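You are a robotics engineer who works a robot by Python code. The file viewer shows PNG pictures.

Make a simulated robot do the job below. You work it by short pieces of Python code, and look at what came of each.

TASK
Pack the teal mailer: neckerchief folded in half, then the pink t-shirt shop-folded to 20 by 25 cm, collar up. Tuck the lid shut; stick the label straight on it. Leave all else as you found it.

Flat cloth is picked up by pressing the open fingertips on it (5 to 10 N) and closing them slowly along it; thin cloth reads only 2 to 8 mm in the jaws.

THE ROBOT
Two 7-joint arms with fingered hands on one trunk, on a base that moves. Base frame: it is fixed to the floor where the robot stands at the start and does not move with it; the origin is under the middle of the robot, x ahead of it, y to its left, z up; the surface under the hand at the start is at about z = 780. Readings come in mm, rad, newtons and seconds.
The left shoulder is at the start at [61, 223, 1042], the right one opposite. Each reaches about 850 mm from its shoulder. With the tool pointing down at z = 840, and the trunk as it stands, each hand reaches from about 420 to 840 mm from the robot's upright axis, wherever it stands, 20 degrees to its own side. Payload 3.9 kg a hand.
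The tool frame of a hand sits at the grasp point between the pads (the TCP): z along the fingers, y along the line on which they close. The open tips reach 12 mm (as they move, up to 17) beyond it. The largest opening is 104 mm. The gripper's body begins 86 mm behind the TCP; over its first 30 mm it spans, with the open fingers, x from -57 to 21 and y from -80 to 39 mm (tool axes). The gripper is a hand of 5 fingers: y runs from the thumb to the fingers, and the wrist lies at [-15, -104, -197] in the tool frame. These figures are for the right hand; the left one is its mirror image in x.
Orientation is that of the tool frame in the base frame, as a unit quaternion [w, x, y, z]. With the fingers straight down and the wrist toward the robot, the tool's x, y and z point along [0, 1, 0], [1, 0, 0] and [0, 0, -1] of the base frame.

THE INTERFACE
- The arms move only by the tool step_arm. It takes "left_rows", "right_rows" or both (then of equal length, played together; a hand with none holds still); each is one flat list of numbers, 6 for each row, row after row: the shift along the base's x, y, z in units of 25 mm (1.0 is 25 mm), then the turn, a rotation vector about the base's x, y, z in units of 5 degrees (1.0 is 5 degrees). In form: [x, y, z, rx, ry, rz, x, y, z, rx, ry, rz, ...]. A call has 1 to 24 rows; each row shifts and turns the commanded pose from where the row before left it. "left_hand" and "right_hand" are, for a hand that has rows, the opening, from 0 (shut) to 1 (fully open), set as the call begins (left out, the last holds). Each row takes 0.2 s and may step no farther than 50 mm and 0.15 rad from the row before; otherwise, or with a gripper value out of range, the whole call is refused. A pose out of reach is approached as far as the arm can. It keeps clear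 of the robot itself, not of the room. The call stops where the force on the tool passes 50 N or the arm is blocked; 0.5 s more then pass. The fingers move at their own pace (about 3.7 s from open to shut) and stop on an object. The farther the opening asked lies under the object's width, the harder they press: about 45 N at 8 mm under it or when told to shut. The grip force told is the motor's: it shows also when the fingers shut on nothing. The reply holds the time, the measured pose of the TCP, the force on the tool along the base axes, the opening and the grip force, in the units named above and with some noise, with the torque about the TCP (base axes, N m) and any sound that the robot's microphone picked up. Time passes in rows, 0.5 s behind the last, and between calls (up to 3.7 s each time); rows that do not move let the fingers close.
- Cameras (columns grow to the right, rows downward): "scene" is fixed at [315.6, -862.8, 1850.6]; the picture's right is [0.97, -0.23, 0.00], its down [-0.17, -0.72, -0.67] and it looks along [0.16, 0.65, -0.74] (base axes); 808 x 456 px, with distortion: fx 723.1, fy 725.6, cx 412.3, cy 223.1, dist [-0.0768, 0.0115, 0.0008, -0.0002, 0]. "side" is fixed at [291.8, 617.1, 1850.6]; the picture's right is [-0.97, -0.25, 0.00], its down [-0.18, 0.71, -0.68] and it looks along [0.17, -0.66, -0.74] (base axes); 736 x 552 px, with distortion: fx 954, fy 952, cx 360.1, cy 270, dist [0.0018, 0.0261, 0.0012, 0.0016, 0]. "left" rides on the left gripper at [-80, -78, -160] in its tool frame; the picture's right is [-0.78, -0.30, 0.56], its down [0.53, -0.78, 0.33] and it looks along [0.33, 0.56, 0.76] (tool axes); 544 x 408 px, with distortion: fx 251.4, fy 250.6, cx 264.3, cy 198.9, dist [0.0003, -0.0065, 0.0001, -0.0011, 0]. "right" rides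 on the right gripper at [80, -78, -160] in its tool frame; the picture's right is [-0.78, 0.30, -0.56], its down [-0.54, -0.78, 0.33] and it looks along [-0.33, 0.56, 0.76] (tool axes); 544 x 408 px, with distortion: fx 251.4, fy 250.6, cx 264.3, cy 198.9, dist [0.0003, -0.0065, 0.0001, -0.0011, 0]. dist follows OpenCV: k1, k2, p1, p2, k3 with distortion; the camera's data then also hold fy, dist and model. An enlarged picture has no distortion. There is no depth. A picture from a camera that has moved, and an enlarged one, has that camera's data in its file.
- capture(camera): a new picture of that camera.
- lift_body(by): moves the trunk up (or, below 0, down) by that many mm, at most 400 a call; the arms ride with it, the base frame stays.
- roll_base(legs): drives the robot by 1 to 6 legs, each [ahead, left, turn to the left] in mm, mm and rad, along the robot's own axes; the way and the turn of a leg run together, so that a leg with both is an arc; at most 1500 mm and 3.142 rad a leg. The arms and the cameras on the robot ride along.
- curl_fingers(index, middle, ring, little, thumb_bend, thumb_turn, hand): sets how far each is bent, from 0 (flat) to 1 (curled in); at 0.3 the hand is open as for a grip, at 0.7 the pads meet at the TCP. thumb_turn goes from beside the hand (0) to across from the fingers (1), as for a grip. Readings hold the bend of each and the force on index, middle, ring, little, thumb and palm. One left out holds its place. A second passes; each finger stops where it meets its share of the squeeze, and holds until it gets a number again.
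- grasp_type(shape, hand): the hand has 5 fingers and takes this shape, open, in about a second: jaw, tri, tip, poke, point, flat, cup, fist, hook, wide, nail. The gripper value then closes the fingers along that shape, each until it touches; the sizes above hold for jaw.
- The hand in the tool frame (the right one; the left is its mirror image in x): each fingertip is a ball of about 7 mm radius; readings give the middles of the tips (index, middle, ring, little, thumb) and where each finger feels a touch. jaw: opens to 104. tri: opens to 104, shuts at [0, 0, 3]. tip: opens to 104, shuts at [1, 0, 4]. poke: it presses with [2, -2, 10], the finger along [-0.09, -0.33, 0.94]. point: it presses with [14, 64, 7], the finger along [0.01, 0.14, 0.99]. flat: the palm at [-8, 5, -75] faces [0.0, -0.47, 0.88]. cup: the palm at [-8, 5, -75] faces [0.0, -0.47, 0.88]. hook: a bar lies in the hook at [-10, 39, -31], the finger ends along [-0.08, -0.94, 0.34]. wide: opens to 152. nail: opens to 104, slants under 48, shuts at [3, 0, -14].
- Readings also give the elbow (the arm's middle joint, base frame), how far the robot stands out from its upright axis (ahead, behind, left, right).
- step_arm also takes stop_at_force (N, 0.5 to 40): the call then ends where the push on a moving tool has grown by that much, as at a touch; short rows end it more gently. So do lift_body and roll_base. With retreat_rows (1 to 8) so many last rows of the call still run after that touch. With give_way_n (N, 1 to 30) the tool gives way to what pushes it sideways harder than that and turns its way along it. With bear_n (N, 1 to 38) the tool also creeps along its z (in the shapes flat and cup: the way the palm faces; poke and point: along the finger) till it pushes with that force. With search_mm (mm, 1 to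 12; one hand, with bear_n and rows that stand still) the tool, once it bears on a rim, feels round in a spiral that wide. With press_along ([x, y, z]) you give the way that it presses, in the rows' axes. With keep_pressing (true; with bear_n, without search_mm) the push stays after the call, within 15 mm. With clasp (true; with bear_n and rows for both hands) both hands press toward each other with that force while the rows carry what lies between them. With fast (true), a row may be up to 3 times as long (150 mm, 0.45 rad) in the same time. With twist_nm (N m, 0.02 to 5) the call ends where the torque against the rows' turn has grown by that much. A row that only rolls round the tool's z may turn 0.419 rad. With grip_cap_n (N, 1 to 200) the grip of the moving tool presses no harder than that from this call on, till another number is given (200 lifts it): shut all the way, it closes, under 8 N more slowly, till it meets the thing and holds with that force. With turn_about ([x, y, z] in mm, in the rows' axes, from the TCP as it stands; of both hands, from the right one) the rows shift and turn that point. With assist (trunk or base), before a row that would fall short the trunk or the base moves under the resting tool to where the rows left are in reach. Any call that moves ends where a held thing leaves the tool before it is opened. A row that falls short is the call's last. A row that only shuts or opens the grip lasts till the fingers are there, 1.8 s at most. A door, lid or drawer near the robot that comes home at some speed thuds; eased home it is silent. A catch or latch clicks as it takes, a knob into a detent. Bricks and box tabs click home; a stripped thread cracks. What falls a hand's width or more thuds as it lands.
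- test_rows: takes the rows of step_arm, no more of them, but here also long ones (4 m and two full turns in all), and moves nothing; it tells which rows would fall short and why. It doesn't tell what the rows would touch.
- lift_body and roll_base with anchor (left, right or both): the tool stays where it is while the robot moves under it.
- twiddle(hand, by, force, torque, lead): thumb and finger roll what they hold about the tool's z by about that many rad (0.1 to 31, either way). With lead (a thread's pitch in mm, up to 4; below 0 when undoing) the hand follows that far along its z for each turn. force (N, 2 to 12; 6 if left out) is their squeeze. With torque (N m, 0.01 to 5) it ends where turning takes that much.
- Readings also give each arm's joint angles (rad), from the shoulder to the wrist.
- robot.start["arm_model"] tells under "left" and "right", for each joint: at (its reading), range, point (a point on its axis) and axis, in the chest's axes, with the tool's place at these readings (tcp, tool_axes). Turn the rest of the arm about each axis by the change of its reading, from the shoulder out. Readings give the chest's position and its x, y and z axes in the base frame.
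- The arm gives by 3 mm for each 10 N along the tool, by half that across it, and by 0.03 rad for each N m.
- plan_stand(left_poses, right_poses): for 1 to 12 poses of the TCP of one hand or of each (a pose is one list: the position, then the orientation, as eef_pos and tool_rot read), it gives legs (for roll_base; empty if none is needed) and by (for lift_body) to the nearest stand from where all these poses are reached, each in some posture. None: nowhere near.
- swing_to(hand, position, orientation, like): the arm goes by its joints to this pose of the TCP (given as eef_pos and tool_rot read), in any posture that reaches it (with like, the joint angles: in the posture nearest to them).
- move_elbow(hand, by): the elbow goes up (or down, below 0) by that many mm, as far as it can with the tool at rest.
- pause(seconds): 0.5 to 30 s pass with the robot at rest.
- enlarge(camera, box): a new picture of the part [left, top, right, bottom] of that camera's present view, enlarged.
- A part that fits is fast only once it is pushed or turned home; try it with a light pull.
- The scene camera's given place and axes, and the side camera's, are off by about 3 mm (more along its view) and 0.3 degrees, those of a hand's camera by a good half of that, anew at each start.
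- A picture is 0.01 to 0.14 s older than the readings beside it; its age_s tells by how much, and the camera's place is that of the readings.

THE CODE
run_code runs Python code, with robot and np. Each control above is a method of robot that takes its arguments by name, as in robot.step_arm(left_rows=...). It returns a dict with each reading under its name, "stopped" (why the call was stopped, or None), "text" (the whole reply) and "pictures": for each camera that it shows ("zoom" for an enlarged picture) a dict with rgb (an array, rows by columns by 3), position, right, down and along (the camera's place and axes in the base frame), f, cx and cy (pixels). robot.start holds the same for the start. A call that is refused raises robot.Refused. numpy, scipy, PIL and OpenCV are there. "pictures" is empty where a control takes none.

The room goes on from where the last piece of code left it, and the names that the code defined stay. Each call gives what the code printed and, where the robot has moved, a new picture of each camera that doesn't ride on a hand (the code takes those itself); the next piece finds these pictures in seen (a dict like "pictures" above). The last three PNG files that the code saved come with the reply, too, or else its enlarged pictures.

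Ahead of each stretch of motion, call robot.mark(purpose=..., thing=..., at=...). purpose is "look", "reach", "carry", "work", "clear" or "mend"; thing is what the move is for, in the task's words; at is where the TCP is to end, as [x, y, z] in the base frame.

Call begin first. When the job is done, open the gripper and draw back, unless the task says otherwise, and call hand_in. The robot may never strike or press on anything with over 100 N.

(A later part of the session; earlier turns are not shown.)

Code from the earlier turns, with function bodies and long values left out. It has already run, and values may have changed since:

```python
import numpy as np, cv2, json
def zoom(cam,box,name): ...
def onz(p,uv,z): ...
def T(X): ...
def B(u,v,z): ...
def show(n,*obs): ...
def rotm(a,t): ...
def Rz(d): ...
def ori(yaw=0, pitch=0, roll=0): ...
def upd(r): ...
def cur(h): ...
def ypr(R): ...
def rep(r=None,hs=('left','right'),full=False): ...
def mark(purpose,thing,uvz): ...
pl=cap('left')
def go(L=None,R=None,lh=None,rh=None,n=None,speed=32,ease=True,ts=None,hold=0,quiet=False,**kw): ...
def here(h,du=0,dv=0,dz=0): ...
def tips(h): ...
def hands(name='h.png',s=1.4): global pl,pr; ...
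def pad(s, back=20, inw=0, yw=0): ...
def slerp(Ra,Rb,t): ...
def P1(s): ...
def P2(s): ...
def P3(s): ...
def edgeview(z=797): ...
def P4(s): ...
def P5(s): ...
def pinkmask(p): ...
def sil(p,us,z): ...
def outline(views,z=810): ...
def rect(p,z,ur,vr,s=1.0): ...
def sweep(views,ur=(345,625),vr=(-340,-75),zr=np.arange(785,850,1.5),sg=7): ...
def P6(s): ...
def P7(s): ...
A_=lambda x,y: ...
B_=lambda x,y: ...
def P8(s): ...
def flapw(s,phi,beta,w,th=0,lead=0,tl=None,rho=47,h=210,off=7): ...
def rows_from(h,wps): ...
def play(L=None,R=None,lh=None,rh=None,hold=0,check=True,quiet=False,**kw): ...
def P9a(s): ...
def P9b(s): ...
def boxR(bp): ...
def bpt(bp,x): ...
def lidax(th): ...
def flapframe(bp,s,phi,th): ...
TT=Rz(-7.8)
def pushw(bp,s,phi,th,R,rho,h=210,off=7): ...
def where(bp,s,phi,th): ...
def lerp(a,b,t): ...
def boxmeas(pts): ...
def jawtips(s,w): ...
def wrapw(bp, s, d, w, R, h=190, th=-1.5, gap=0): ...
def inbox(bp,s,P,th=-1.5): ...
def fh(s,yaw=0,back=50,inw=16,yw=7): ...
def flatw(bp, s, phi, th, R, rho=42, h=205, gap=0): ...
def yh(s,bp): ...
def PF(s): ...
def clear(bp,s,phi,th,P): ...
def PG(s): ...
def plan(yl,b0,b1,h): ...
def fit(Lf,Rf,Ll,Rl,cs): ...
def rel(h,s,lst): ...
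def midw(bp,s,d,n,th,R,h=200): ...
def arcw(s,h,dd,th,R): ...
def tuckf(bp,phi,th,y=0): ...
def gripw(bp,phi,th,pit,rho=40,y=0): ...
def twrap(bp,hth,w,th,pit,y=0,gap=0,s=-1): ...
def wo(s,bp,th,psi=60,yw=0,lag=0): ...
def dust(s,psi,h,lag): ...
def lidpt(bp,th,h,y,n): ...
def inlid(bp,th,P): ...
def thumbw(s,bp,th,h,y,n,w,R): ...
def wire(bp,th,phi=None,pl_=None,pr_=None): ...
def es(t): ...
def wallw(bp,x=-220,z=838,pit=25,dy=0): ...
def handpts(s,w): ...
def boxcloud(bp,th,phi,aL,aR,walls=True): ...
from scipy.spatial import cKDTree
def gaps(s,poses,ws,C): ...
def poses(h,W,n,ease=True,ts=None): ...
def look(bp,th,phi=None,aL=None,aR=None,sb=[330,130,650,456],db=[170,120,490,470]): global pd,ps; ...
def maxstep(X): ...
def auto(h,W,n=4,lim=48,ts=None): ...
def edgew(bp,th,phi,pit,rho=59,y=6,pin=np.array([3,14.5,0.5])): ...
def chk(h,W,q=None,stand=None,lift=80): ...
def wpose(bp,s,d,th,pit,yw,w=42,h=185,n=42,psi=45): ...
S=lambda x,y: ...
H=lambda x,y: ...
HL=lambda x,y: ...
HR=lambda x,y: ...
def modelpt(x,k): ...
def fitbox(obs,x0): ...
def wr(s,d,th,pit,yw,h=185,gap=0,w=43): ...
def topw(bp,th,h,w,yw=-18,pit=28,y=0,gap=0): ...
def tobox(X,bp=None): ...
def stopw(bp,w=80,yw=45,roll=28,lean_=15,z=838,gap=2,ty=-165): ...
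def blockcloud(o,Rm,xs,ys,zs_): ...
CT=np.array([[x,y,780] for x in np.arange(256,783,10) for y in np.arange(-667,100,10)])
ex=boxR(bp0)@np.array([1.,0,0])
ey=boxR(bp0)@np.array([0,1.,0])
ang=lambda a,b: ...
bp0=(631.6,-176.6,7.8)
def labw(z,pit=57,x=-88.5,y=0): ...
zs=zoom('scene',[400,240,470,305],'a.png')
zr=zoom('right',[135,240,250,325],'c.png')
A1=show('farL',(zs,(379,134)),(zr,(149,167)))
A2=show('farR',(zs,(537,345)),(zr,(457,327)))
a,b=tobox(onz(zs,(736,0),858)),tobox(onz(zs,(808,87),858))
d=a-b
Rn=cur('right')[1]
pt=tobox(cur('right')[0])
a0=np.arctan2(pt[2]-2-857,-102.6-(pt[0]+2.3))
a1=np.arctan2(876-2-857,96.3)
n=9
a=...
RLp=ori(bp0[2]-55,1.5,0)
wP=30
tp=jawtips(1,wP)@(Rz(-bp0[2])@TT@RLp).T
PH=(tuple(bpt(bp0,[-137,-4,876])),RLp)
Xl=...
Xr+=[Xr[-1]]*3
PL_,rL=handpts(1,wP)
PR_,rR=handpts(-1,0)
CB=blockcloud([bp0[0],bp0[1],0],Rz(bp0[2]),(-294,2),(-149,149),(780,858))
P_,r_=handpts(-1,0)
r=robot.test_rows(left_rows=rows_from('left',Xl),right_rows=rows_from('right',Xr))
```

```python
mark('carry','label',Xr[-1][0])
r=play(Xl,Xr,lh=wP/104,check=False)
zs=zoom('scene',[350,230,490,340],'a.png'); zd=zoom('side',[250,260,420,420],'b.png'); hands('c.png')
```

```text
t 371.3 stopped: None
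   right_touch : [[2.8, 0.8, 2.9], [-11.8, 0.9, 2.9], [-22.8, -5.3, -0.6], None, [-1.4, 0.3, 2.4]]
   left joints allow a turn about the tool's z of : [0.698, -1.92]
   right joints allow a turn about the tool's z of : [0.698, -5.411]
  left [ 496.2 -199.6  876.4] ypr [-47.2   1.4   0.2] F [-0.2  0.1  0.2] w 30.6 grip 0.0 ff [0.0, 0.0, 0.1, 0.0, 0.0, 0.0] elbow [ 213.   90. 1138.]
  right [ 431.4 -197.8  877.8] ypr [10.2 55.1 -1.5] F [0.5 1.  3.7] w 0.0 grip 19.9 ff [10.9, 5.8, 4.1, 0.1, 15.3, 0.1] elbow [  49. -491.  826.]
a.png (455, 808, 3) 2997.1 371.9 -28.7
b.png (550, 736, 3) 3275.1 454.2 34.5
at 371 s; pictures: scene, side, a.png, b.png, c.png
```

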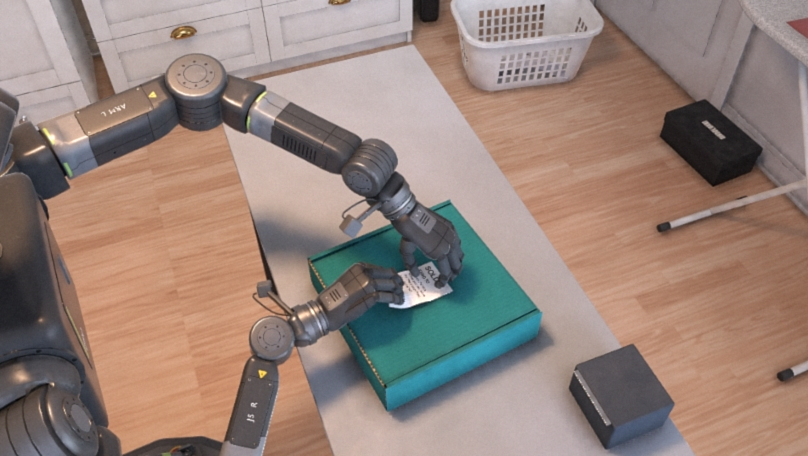

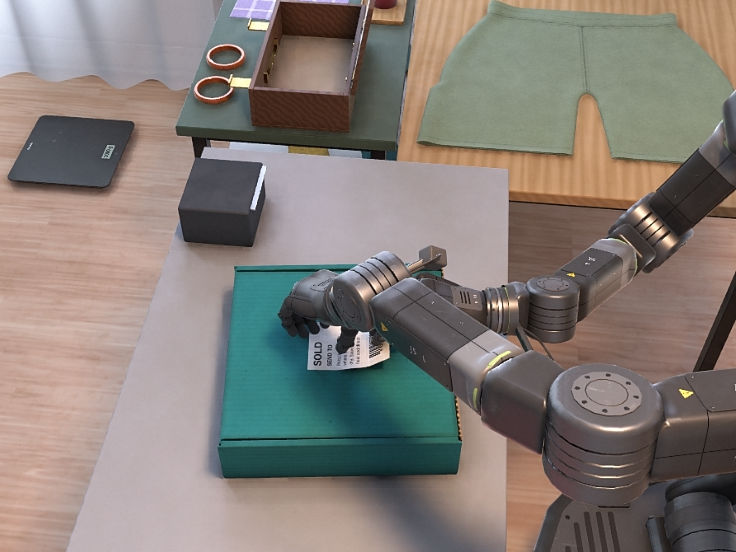

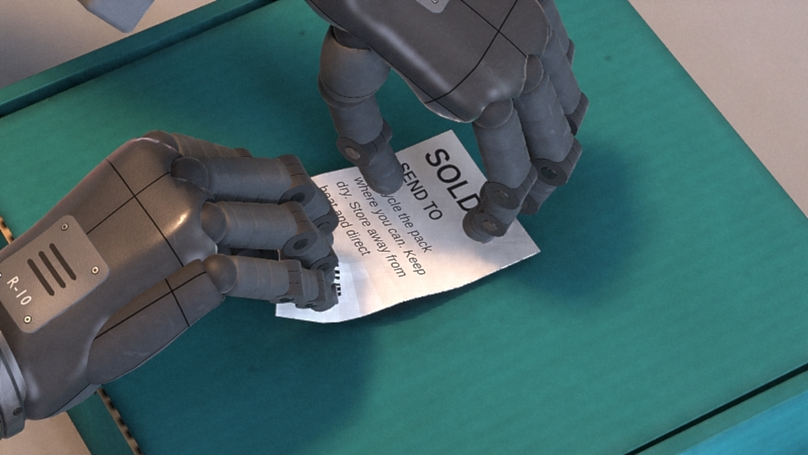

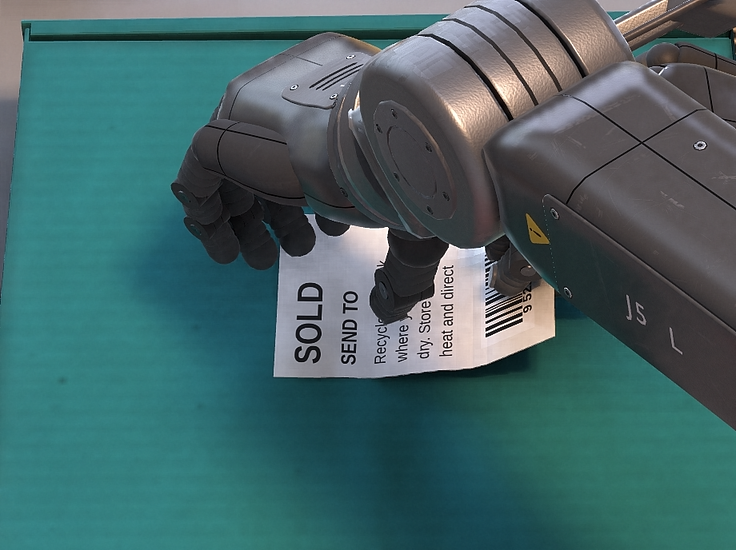

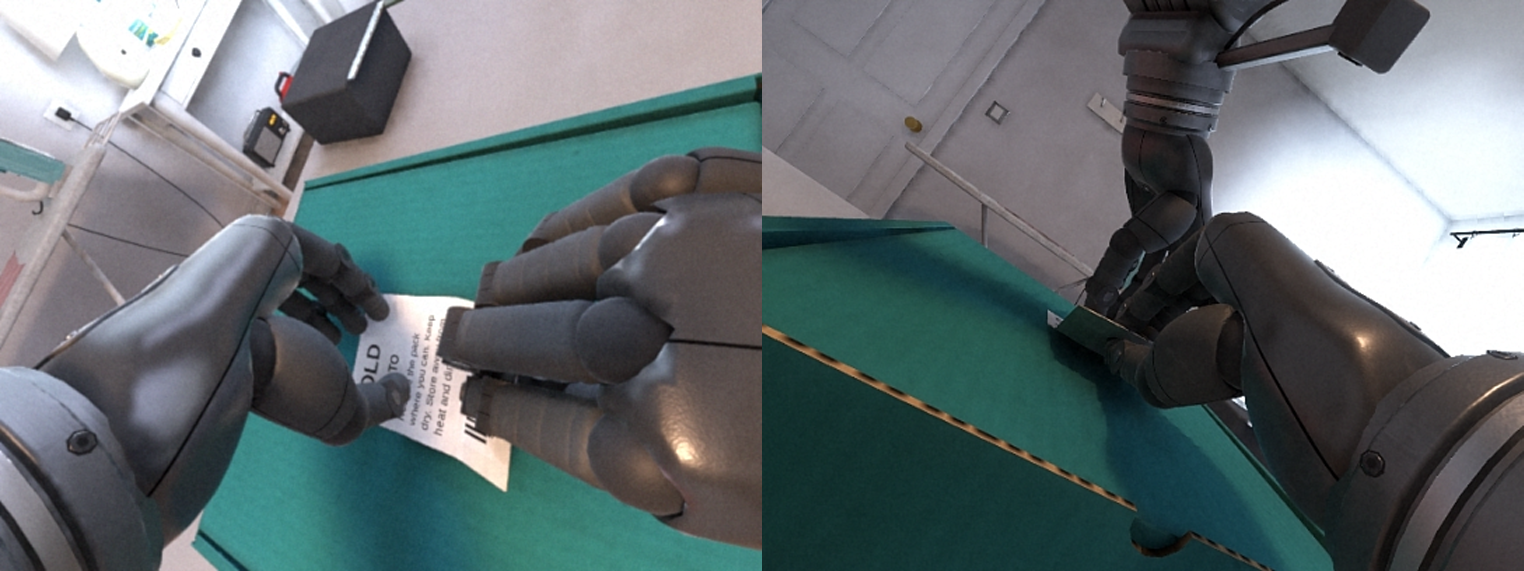

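```python
a=show('farL',(zs,(451,130)),(zd,(274,377))); b=show('farR',(zs,(541,252)),(zd,(283,213)))
print(tobox(a),tobox(b)); d=tobox(a)-tobox(b); print('yaw',np.degrees(np.arctan2(d[1],d[0]))-90)
c_=show('nearL',(zd,(555,336)),(pl,HL(507,491))); print(tobox(c_))
print(((tips('right')-[bp0[0],bp0[1],0])@Rz(bp0[2])).round(1))
ps=zoom('scene',[295,235,435,420],'a.png'); pd=zoom('side',[370,380,480,490],'b.png'); zr=zoom('right',[0,130,330,408],'c.png')
```

```text
farL [539.2 -83.2 858.3] table [ 522.9 -155.6  858.3] [0.7, 0.7]
farR [ 557.6 -157.6  862.4] table [ 531.1 -231.8  862.4] [0.4, 0.4]
[-104.8   35.6  858.3] [-107.1  -41.   862.4]
yaw -1.7198526286755111
nearL [ 435.8 -106.5  886.8] table [ 417.3 -164.7  886.8] [1.8, 1.8]
[-210.7   40.9  886.8]
[[-196.4    9.8  880. ]
 [-194.5   -5.6  881.4]
 [-201.7  -20.3  878.1]
 [-208.2  -35.5  887.6]
 [-203.6    5.8  872.7]]
a.png (455, 808, 3) 1773.0 520.7 -29.1
b.png (550, 736, 3) 4767.8 44.0 -550.5
c.png (410, 544, 3) 363.2 418.5 100.5
at 371 s; pictures: a.png, b.png, c.png
```

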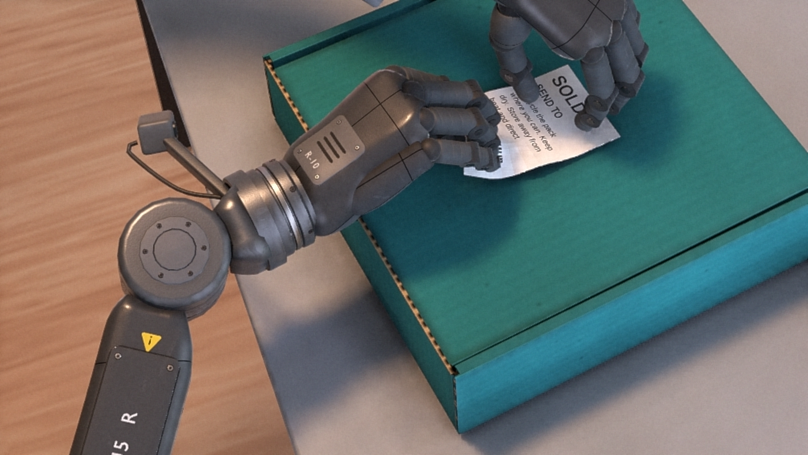

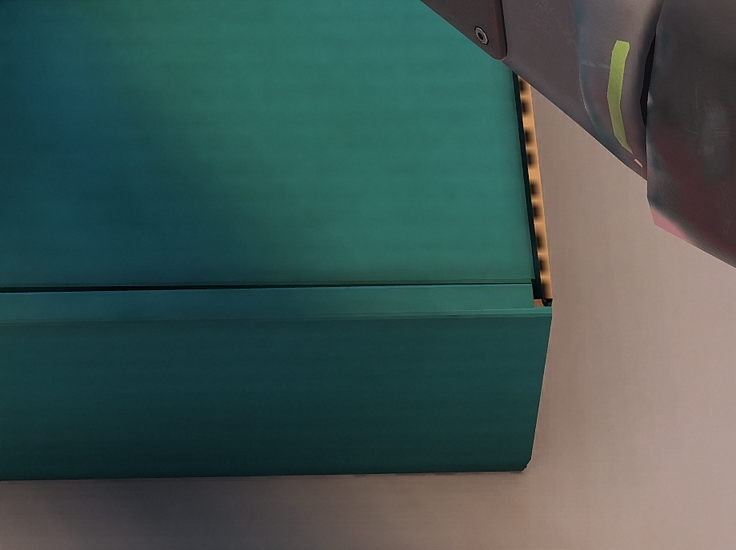

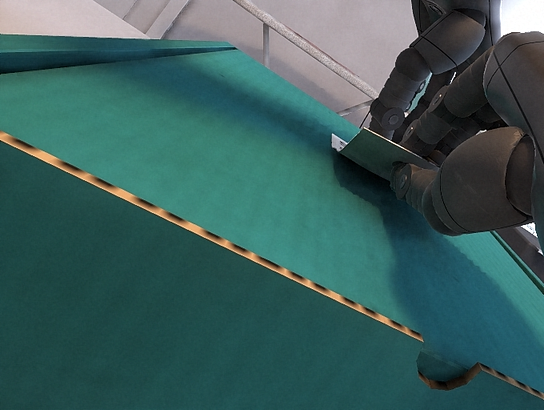

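```python
p0=here('right',0,0,4); 
mark('carry','label',p0[0])
r=go(None,[(p0[0],Rz(2.2)@p0[1])],n=2)
zs=zoom('scene',[350,230,490,340],'a.png'); zd=zoom('side',[280,300,420,400],'b.png'); hands('c.png')
```

```text
t 372.6 stopped: None
   right_touch : [[2.8, 0.8, 3.2], [-10.7, 0.9, 3.6], [-22.1, -5.0, -1.4], None, [-1.3, 0.1, 1.8]]
   right joints allow a turn about the tool's z of : [0.698, -2.269]
  right [ 432.1 -198.7  879.7] ypr [11.9 55.  -1.6] F [ 0.1 -0.5  1. ] w 0.0 grip 19.6 ff [10.9, 4.2, 2.4, 0.1, 15.4, 0.0] elbow [  52. -500.  828.]
a.png (455, 808, 3) 2997.1 371.9 -28.7
b.png (550, 736, 3) 5014.7 421.3 -146.1
at 373 s; pictures: scene, side, a.png, b.png, c.png
```

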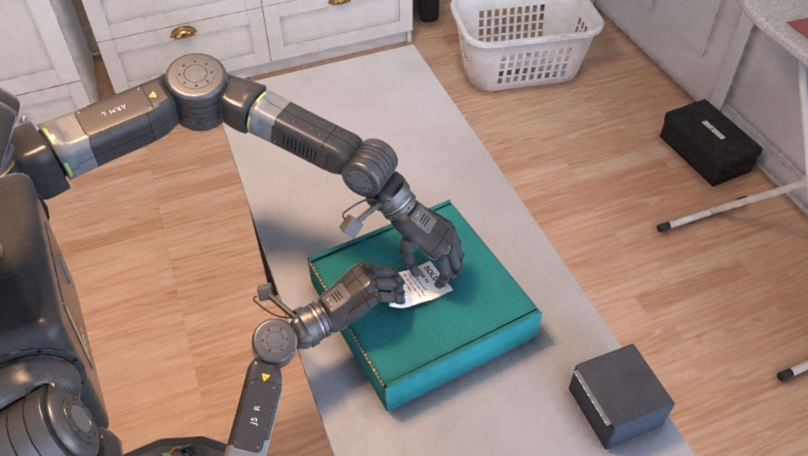

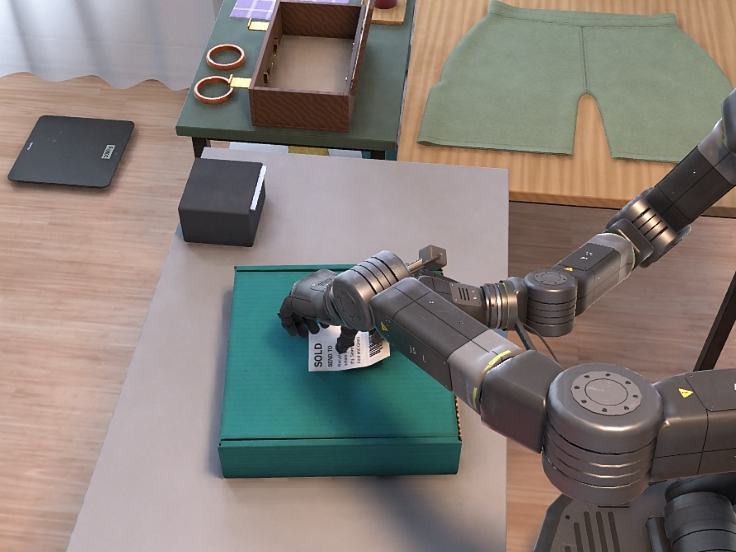

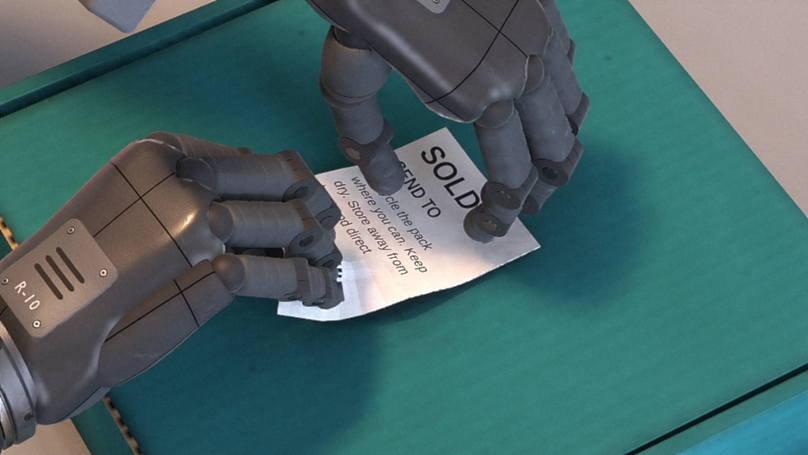

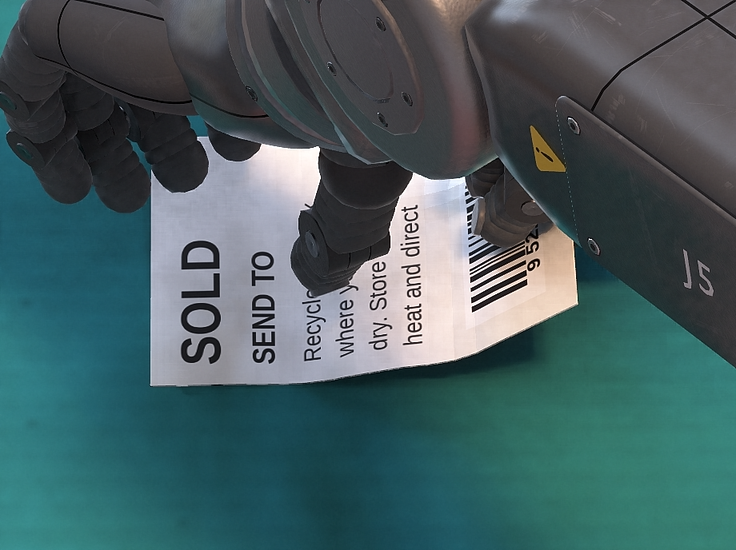

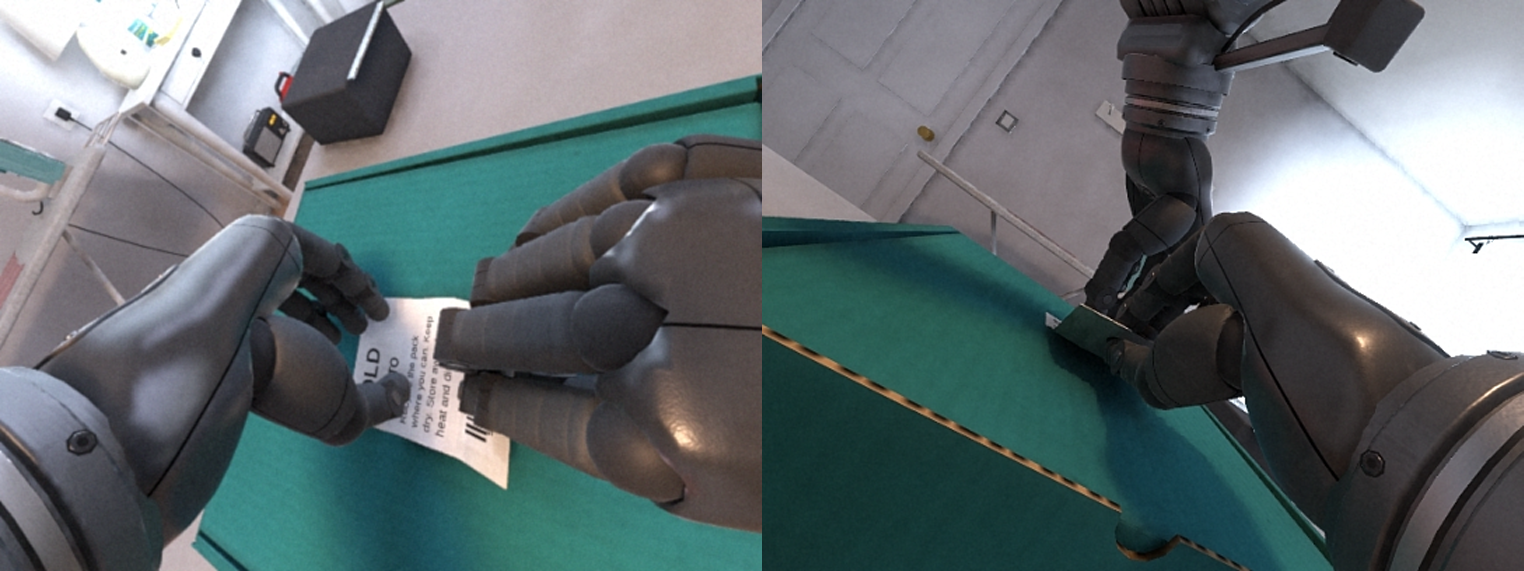

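```python
a=show('farL',(zs,(446,127)),(zd,(150,386))); b=show('farR',(zs,(542,247)),(zd,(151,137)))
print(tobox(a),tobox(b)); d=tobox(a)-tobox(b); print('yaw',np.degrees(np.arctan2(d[1],d[0]))-90)
c_=show('nearL',(zd,(578,304)),(pl,HL(507,489))); print(tobox(c_))
print([tobox(onz(zd,uv,857)).tolist() for uv in ((150,386),(250,386),(150,200))])
```

```text
farL [537.5 -81.2 858.4] table [ 521.5 -153.4  858.4] [0.7, 0.7]
farR [ 558.9 -154.7  861.5] table [ 532.7 -229.1  861.5] [0.4, 0.4]
[-105.9   37.9  858.4] [-105.1  -38.6  861.5]
yaw 0.5991497101667278
nearL [ 435.7 -108.   889.5] table [ 417.  -166.1  889.5] [1.7, 1.7]
[-211.2   39.5  889.5]
[[-105.2, 36.6, 857.0], [-129.8, 37.2, 857.0], [-104.4, -21.8, 857.0]]
at 373 s; pictures: none, as the robot has not moved
```

```python
mark('work','label: press it on',here('left',0,0,-12)[0])
r=upd(robot.step_arm(left_rows=[0,0,-0.18,0,0,0]+[0,0,-0.12,0,0,0]+[0,0,-0.08,0,0,0]*3,stop_at_force=5)); rep(r)
print(((tips('left')-[bp0[0],bp0[1],0])@Rz(bp0[2])).round(1))
zs=zoom('scene',[350,230,490,340],'a.png'); zd=zoom('side',[280,300,420,400],'b.png'); hands('c.png')
```

```text
t 374.1 stopped: stopped in row 5 (left hand): the force on the tool changed by as much as was asked; the commanded pose now lies on the row's line, as far along as the tool got
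   left_touch : [None, None, None, None, [-4.1, -25.9, 12.6]]
   right_touch : [[3.4, 0.8, 2.9], [-11.0, 0.3, 2.5], [-22.6, -6.3, -2.1], None, [-1.9, 0.7, 1.7]]
   left joints allow a turn about the tool's z of : [0.698, -1.92]
   stopped in row 5 (left hand) : the force on the tool changed by as much as was asked; the commanded pose now lies on the row's line, as far along as the tool got
  left [ 496.5 -200.   869.5] ypr [-47.2   1.3   0.1] F [-0.2  0.   3. ] w 28.4 grip 0.1 ff [0.1, 0.0, 0.0, 0.1, 2.5, 0.0] elbow [ 214.   89. 1133.]
  right [ 432.3 -198.3  879.7] ypr [12.1 55.  -1.7] F [ 0.8 -0.2 -0.2] w 0.0 grip 19.7 ff [10.3, 3.8, 1.9, 0.0, 15.3, 0.0] elbow [  52. -499.  828.]
[[-1.295e+02 -2.690e+01  8.665e+02]
 [-1.149e+02 -1.570e+01  8.665e+02]
 [-1.015e+02 -7.200e+00  8.696e+02]
 [-8.790e+01  7.000e-01  8.822e+02]
 [-1.501e+02  1.390e+01  8.658e+02]]
a.png (455, 808, 3) 2997.1 371.9 -28.7
b.png (550, 736, 3) 5014.7 421.3 -146.1
at 374 s; pictures: scene, side, a.png, b.png, c.png
```

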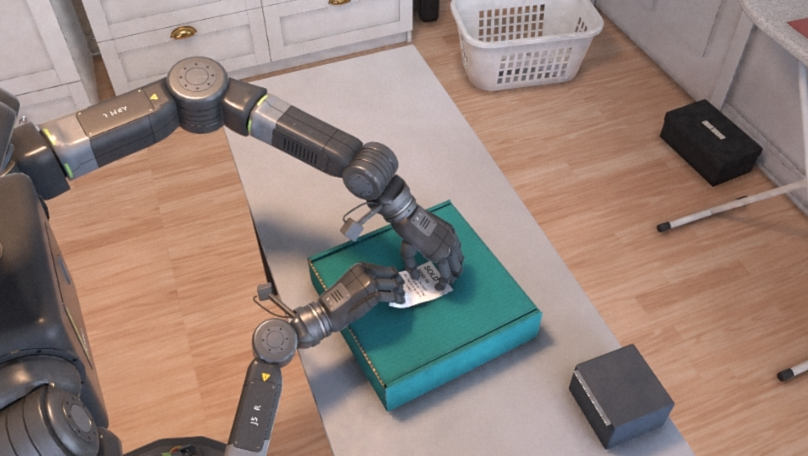

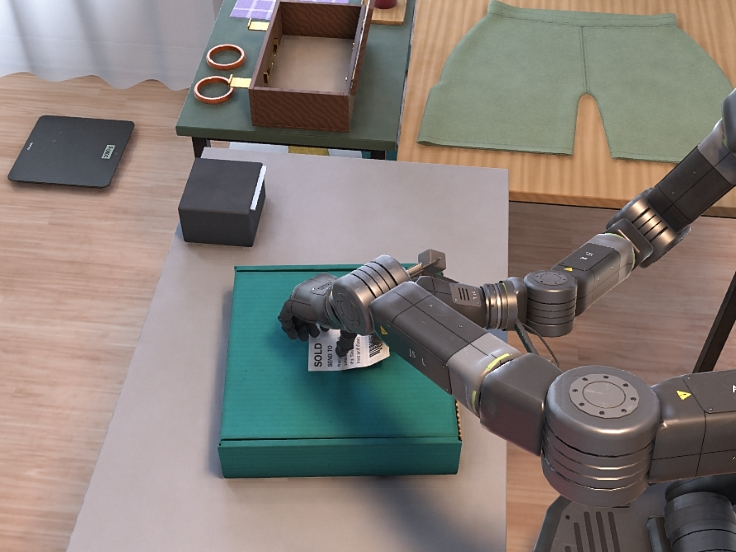

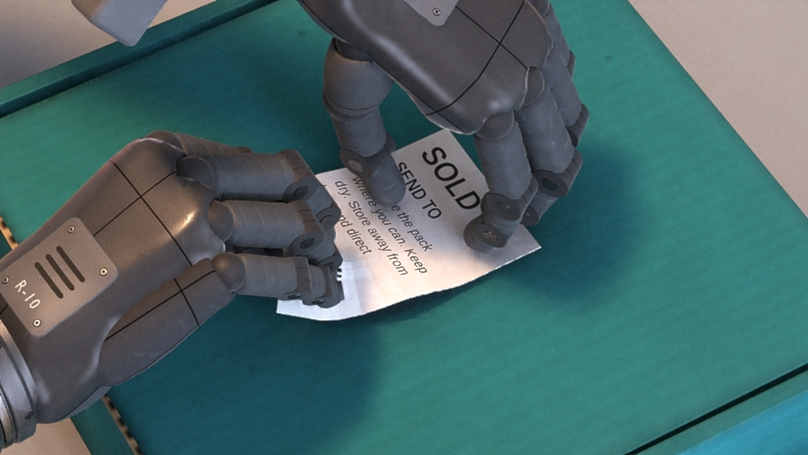

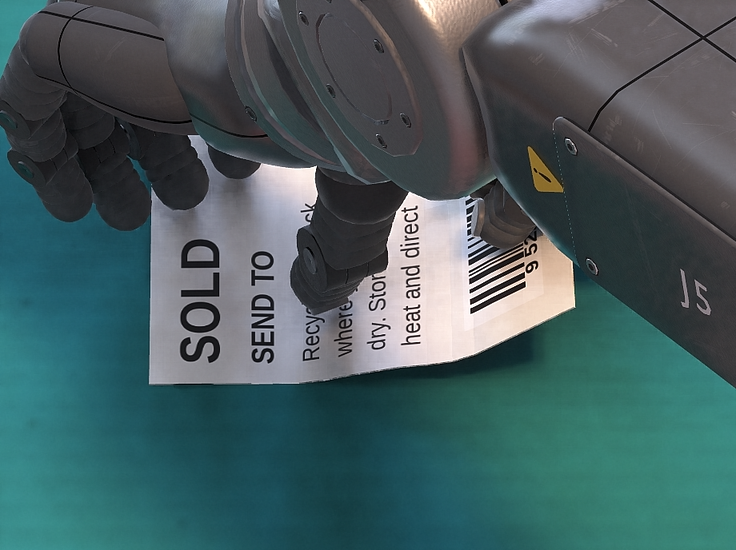

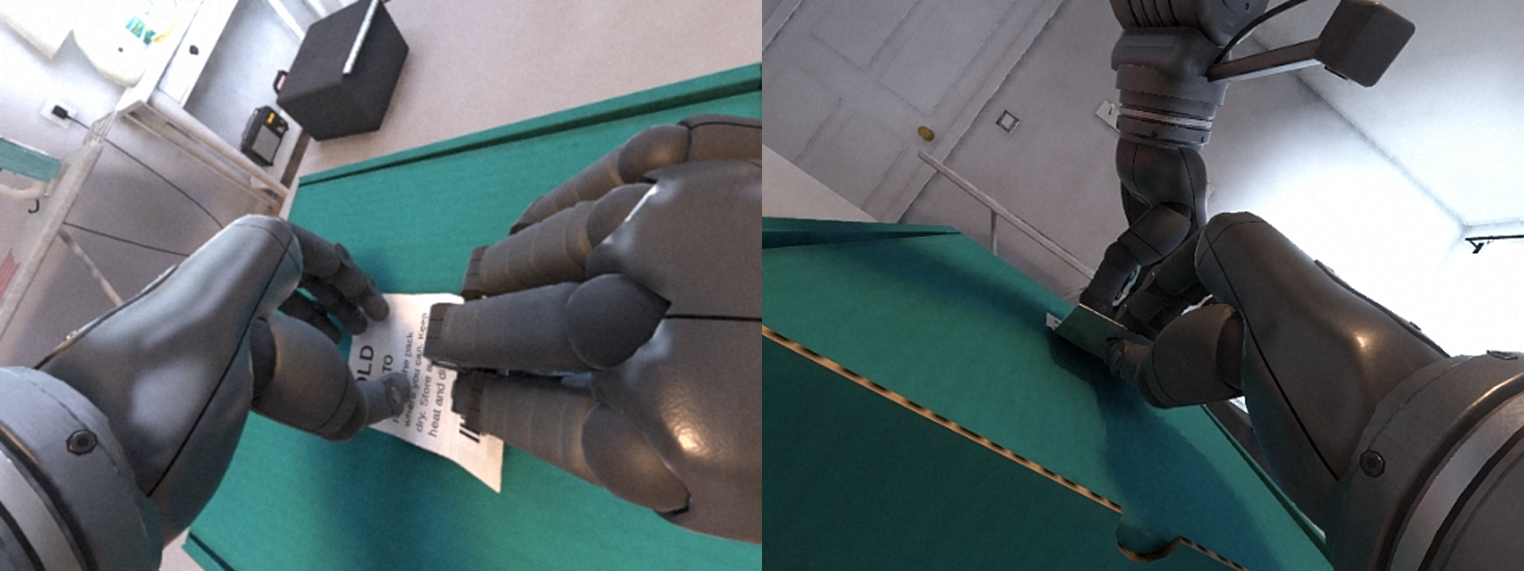

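```python
pl0,Rl0=cur('left'); xl=Rl0[:,0]
Rl1=Rl0@rotm([1,0,0],np.radians(-3.2)); 
print('finger drop',(Rl1@np.array([0,22,10]))[2]-(Rl0@np.array([0,22,10]))[2])
th_=np.array([-4,-26,12.6]); pl1=pl0+Rl0@th_-Rl1@th_+np.array([0,0,-2.2])
L1=(tuple(T(pl1)),Rl1); print(ypr(Rl1),tobox(pl1))
q0=here('right'); RS=ori(bp0[2]+12,42,0)
WR=[(tuple(np.array(q0[0])+ex*-2+[0,0,3.5]),q0[1]),(tuple(np.array(q0[0])+ex*-38+[0,0,8]),q0[1]),(tuple(bpt(bp0,[-305,-35,882])),slerp(q0[1],RS,0.7)),(tuple(bpt(bp0,[-322,-44,850])),RS),(tuple(bpt(bp0,[-316,-45,833])),RS)]
Xr=poses('right',WR,15,False,[3,6,10,12.5,15])[1:]
CB=blockcloud([bp0[0],bp0[1],0],Rz(bp0[2]),(-294,2),(-149,149),(780,858))
print(maxstep(Xr),gaps(-1,Xr,[min(18,5.6*(i+1)) for i in range(15)],np.vstack([CB,CT])))
Xl=poses('left',[L1],2,False)[1:]; Xl+=[Xl[-1]]*13
r=robot.test_rows(left_rows=rows_from('left',Xl),right_rows=rows_from('right',Xr)); print(r['text'][:500])
chk('right',WR)
```

```text
finger drop 1.255487813194943
[-47.2   4.5   0.1] [-137.5   -4.3  868.7]
(np.float64(22.79342010317891), np.float64(2.640042052150906)) [(5, 16), (4, 16), (3, 16), (4, 16), (6, 16), (7, 16), (7, 16), (6, 16), (6, 16), (15, 16), (13, 4), (3, 4), (2, 8), (1, 8), (-3, 8)]
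every row is in reach
left fingertips at the last pose, as now bent (base frame): [[531.0, -149.0, 866.0], [542.0, -136.0, 866.0], [553.0, -123.0, 870.0], [563.0, -112.0, 882.0], [501.0, -116.0, 863.0]]
right fingertips at the last pose, as now bent (base frame): [[361.0, -213.0, 834.0], [368.0, -225.0, 835.0], [367.0, -243.0, 833.0], [371.0, -258.0, 843.0], [356.0, -220.0, 828.0]]
  right [ 430. -199.  883.] [ 0.37  0.26 -0.8   1.92 -0.87 -0.83  1.1 ] 0.1 0.0 elbow [  53. -500.  826.] wrist [ 217. -259.  911.]
  right [ 395. -203.  888.] [ 0.29  0.29 -0.82  2.04 -0.91 -0.88  1.07] 0.0 0.0 elbow [  31. -509.  821.] wrist [ 181. -264.  916.]
  right [ 334. -253.  882.] [ 0.18  0.52 -0.78  2.33 -0.6  -0.96  0.94] 0.0 0.0 elbow [   2. -583.  840.] wrist [ 134. -331.  945.]
  right [ 319. -264.  850.] [ 0.12  0.59 -0.77  2.33 -0.56 -0.9   0.98] 0.0 0.0 elbow [ -14. -607.  850.] wrist [ 126. -349.  927.]
  right [ 325. -264.  833.] [ 0.11  0.59 -0.76  2.27 -0.6  -0.85  1.02] 0.0 0.0 elbow [ -18. -605.  849.] wrist [ 132. -349.  910.]
at 374 s; pictures: scene, side
```

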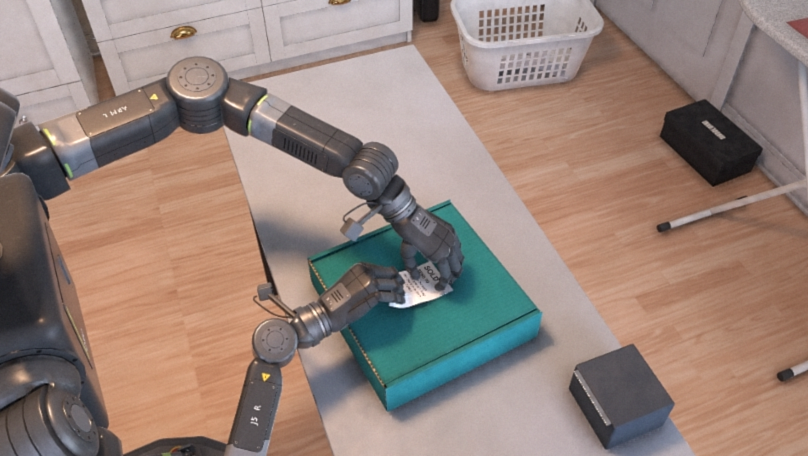

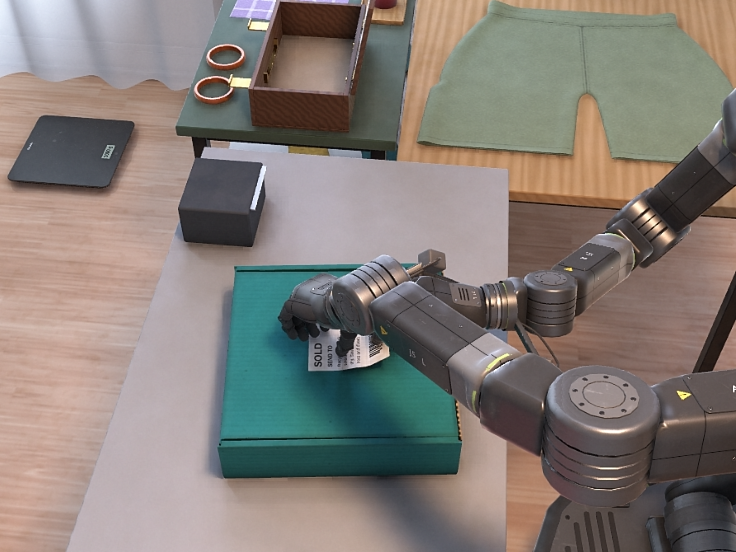

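```python
Rl1=Rl0@rotm([1,0,0],np.radians(3.2)); pl1=pl0+Rl0@th_-Rl1@th_+np.array([0,0,-2.0]); L1=(tuple(T(pl1)),Rl1); print(ypr(Rl1),tobox(pl1))
WR=[(tuple(np.array(q0[0])+ex*-2+[0,0,4]),q0[1]),(tuple(np.array(q0[0])+ex*-38+[0,0,10]),q0[1]),(tuple(bpt(bp0,[-310,-35,886])),slerp(q0[1],RS,0.7)),(tuple(bpt(bp0,[-329,-44,852])),RS),(tuple(bpt(bp0,[-322,-45,833])),RS)]
Xr=poses('right',WR,15,False,[3,6,10,12.5,15])[1:]
print(gaps(-1,Xr,[min(18,5.6*(i+1)) for i in range(15)],np.vstack([CB,CT])))
Xl=poses('left',[L1],2,False)[1:]; Xl+=[Xl[-1]]*13
mark('clear','label (let go), then steady the mailer',Xr[-1][0])
r=play(Xl,Xr,rh=18/104)
print(((tips('left')-[bp0[0],bp0[1],0])@Rz(bp0[2])).round(1).tolist())
zs=zoom('scene',[350,230,490,340],'a.png'); zd=zoom('side',[280,300,420,400],'b.png'); hands('c.png')
```

```text
[-47.2  -1.9   0.1] [-136.6   -5.4  866. ]
[(5, 16), (4, 16), (3, 16), (5, 16), (7, 16), (9, 16), (9, 16), (9, 16), (11, 16), (21, 16), (19, 4), (10, 4), (8, 8), (7, 8), (2, 8)]
t 377.6 stopped: None
   left_touch : [[-8.7, 25.0, 12.5], None, None, None, None]
   right_touch : [None, [-11.5, 30.4, 1.8], None, None, None]
   left joints allow a turn about the tool's z of : [0.698, -1.92]
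   right joints allow a turn about the tool's z of : [1.047, -2.094]
  left [ 496.9 -201.1  866.7] ypr [-47.2  -1.5   0.3] F [1.2 0.4 2.8] w 31.0 grip 0.0 ff [2.4, 0.0, 0.1, 0.1, 0.1, 0.0] elbow [ 216.   77. 1132.]
  right [ 316.9 -266.3  835.2] ypr [19.8 42.3  0. ] F [-2.8 -0.9  3.5] w 16.6 grip 0.0 ff [0.0, 4.3, 0.0, 0.0, 0.0, 0.0] elbow [ -21. -611.  853.]
[[-128.1, -28.6, 862.4], [-114.8, -16.6, 862.7], [-101.4, -8.3, 865.8], [-87.3, -0.9, 878.4], [-149.5, 12.2, 865.3]]
a.png (455, 808, 3) 2997.1 371.9 -28.7
b.png (550, 736, 3) 5014.7 421.3 -146.1
at 378 s; pictures: scene, side, a.png, b.png, c.png
```

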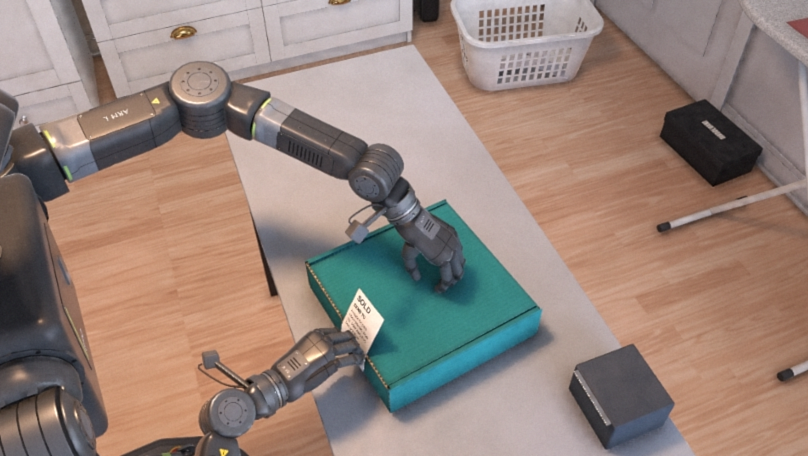

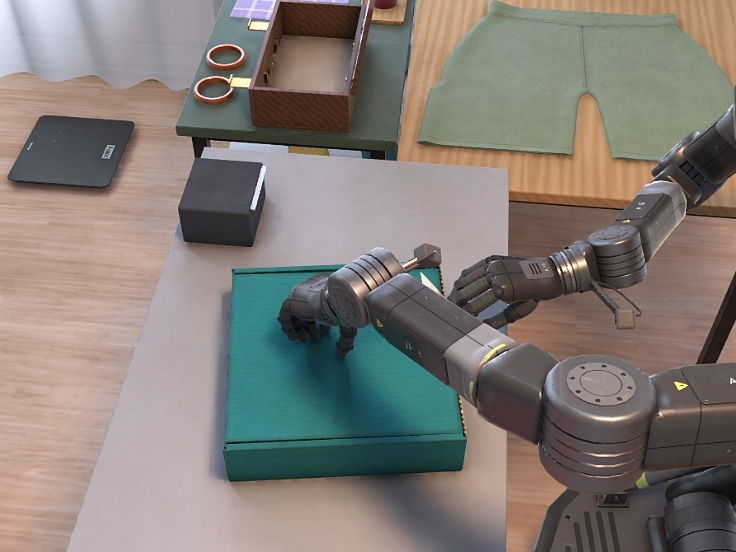

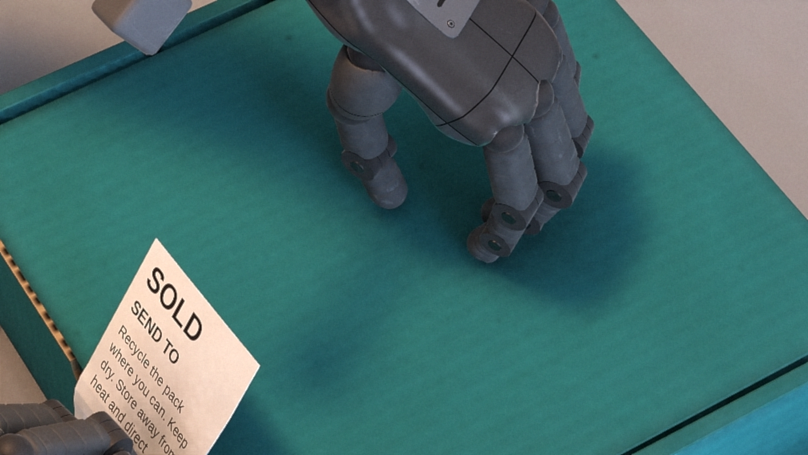

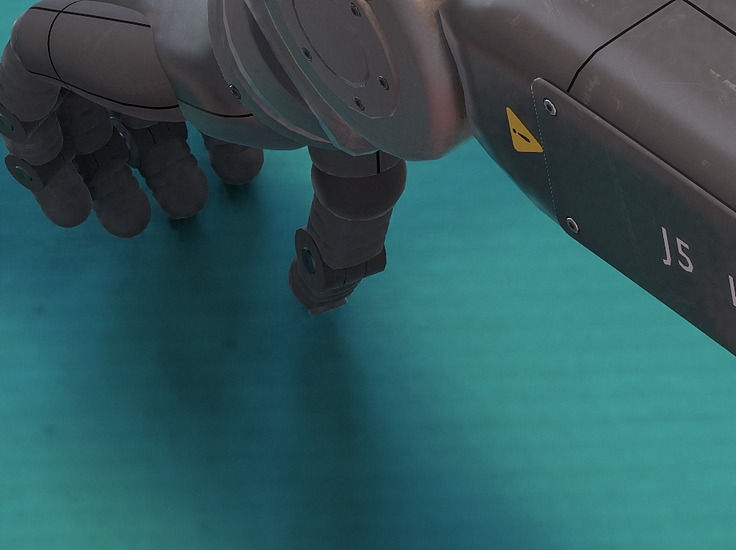

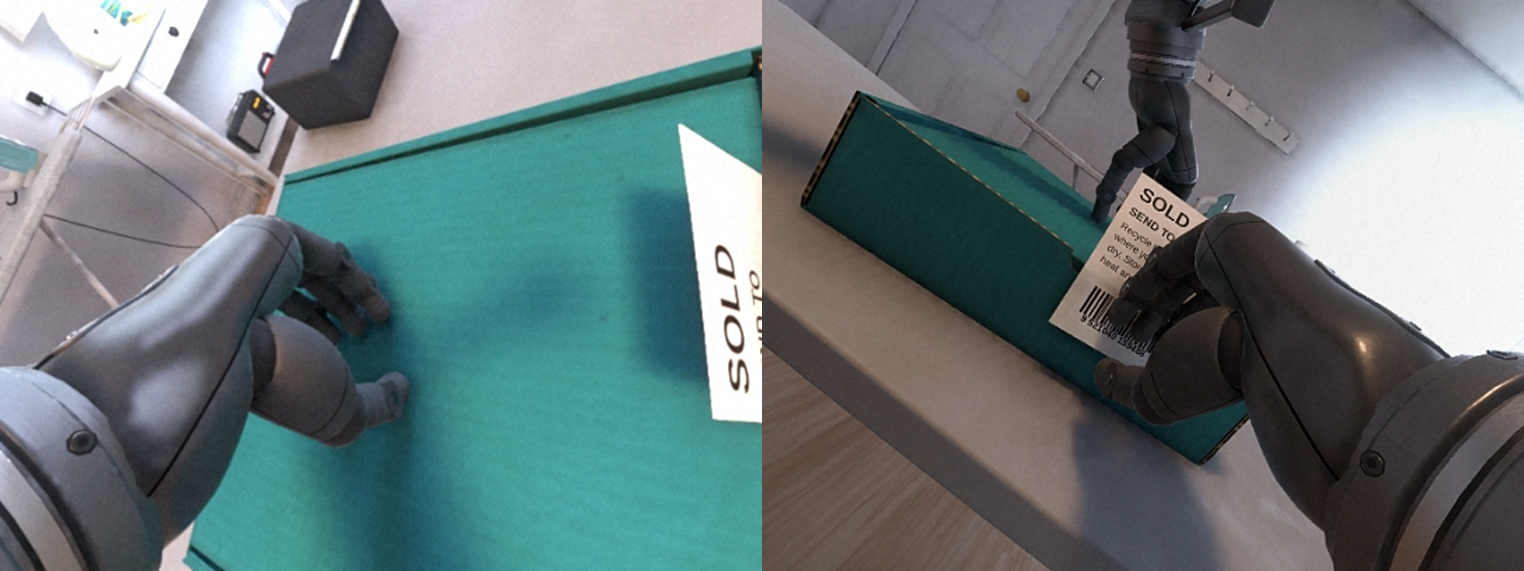

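```python
rep(None,full=True)
zs=zoom('scene',[310,275,410,385],'a.png'); zr=zoom('right',[170,100,330,310],'b.png'); zl=zoom('left',[400,40,544,330],'c.png')
```

```text
left [ 496.9 -201.1  866.7] ypr [-47.2  -1.5   0.3] F [1.2 0.4 2.8] w 31.0 grip 0.0 ff [2.4, 0.0, 0.1, 0.1, 0.1, 0.0] elbow [ 216.   77. 1132.]
     tips [[-5.8, 23.6, 3.7], [11.9, 21.4, 3.5], [27.7, 22.2, 0.5], [43.5, 23.8, -12.1], [0.0, -22.2, 2.0]] q [1.662, 0.183, -1.834, 1.089, 1.735, -0.728, -0.054]
  right [ 316.9 -266.3  835.2] ypr [19.8 42.3  0. ] F [-2.8 -0.9  3.5] w 16.6 grip 0.0 ff [0.0, 4.3, 0.0, 0.0, 0.0, 0.0] elbow [ -21. -611.  853.]
     tips [[5.7, 16.5, 3.6], [-10.2, 14.7, 4.3], [-26.2, 15.9, -0.6], [-41.5, 18.3, -11.7], [-0.2, -17.5, 3.9]] q [0.093, 0.599, -0.782, 2.283, -0.634, -0.86, 1.047]
a.png (455, 808, 3) 2983.2 620.6 -213.5
b.png (410, 544, 3) 488.4 299.4 192.9
c.png (410, 544, 3) 347.0 140.7 224.8
at 378 s; pictures: a.png, b.png, c.png
```

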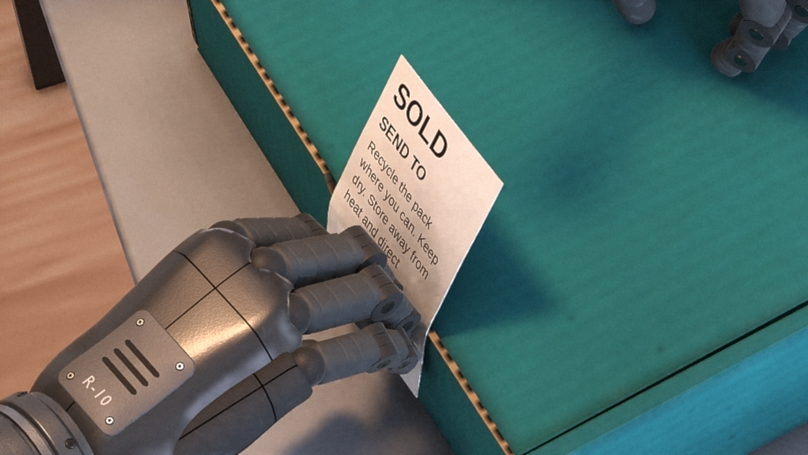

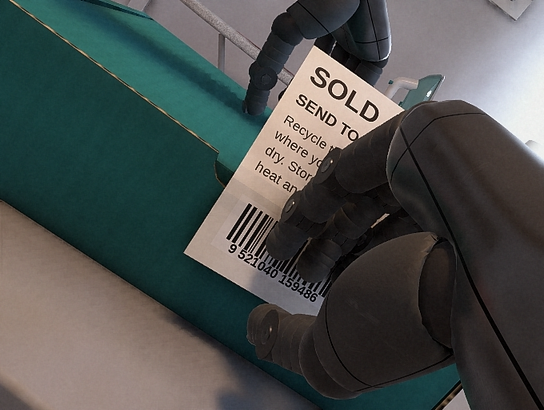

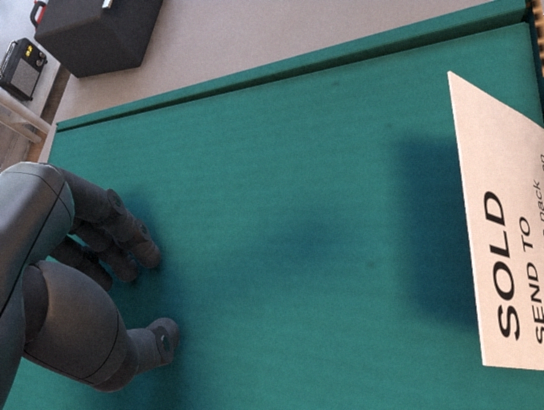

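```python
ps=zoom('scene',[290,185,560,425],'a.png'); pd=zoom('side',[205,230,560,500],'b.png')
TLc=show('topL',(zs,(401,54)),(zr,(315,45)),(zl,(483,366))); TRc=show('topR',(zs,(504,184)),(zl,(448,71)))
print(tobox(TLc),tobox(TRc)); print(((tips('right')-[bp0[0],bp0[1],0])@Rz(bp0[2])).round(1).tolist())
def ray(p,uv):
    a=onz(p,uv,900); o=np.array(p['position']); d=a-o; d/=np.linalg.norm(d)
    return o,d*np.sign(d@np.array(p['along']))
for nm,p,uv,ref,rng in (('lowL',zr,(184,252),TLc,range(150,260,8)),('lowR',zs,(417,398),TRc,range(1120,1220,8))):
    o,d=ray(p,uv)
    for t in rng: X=o+d*t; print(nm,t,tobox(X),np.linalg.norm(X-ref).round(1))
```

```text
a.png (455, 808, 3) 1366.1 379.5 71.9
b.png (550, 736, 3) 1941.4 322.6 81.6
topL [ 397.5 -155.6  915.9] table [ 372.7 -208.1  915.9] [0.9, 0.6, 0.9]
topR [ 422.9 -227.7  921. ] table [ 388.1 -283.   921. ] [1.0, 1.0]
[-260.8    3.9  915.9] [-255.7  -72.4  921. ]
[[-310.9, -37.5, 843.7], [-308.4, -53.2, 841.9], [-307.4, -69.4, 846.4], [-309.8, -85.6, 856.2], [-334.0, -48.5, 820.5]]
Traceback (most recent call last):
  File "code4", line 14, in onz
    o,v=ray(p,uv); return o+v*(z-o[2])/v[2]
        ~~~^^^^^^
  File "code210", line 5, in ray
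    a=onz(p,uv,900); o=np.array(p['position']); d=a-o; d/=np.linalg.norm(d)
  File "code4", line 14, in onz
    o,v=ray(p,uv); return o+v*(z-o[2])/v[2]
        ~~~^^^^^^
  File "code210", line 5, in ray
    a=onz(p,uv,900); o=np.array(p['position']); d=a-o; d/=np.linalg.norm(d)
RecursionError: maximum recursion depth exceeded
at 378 s; pictures: a.png, b.png
```

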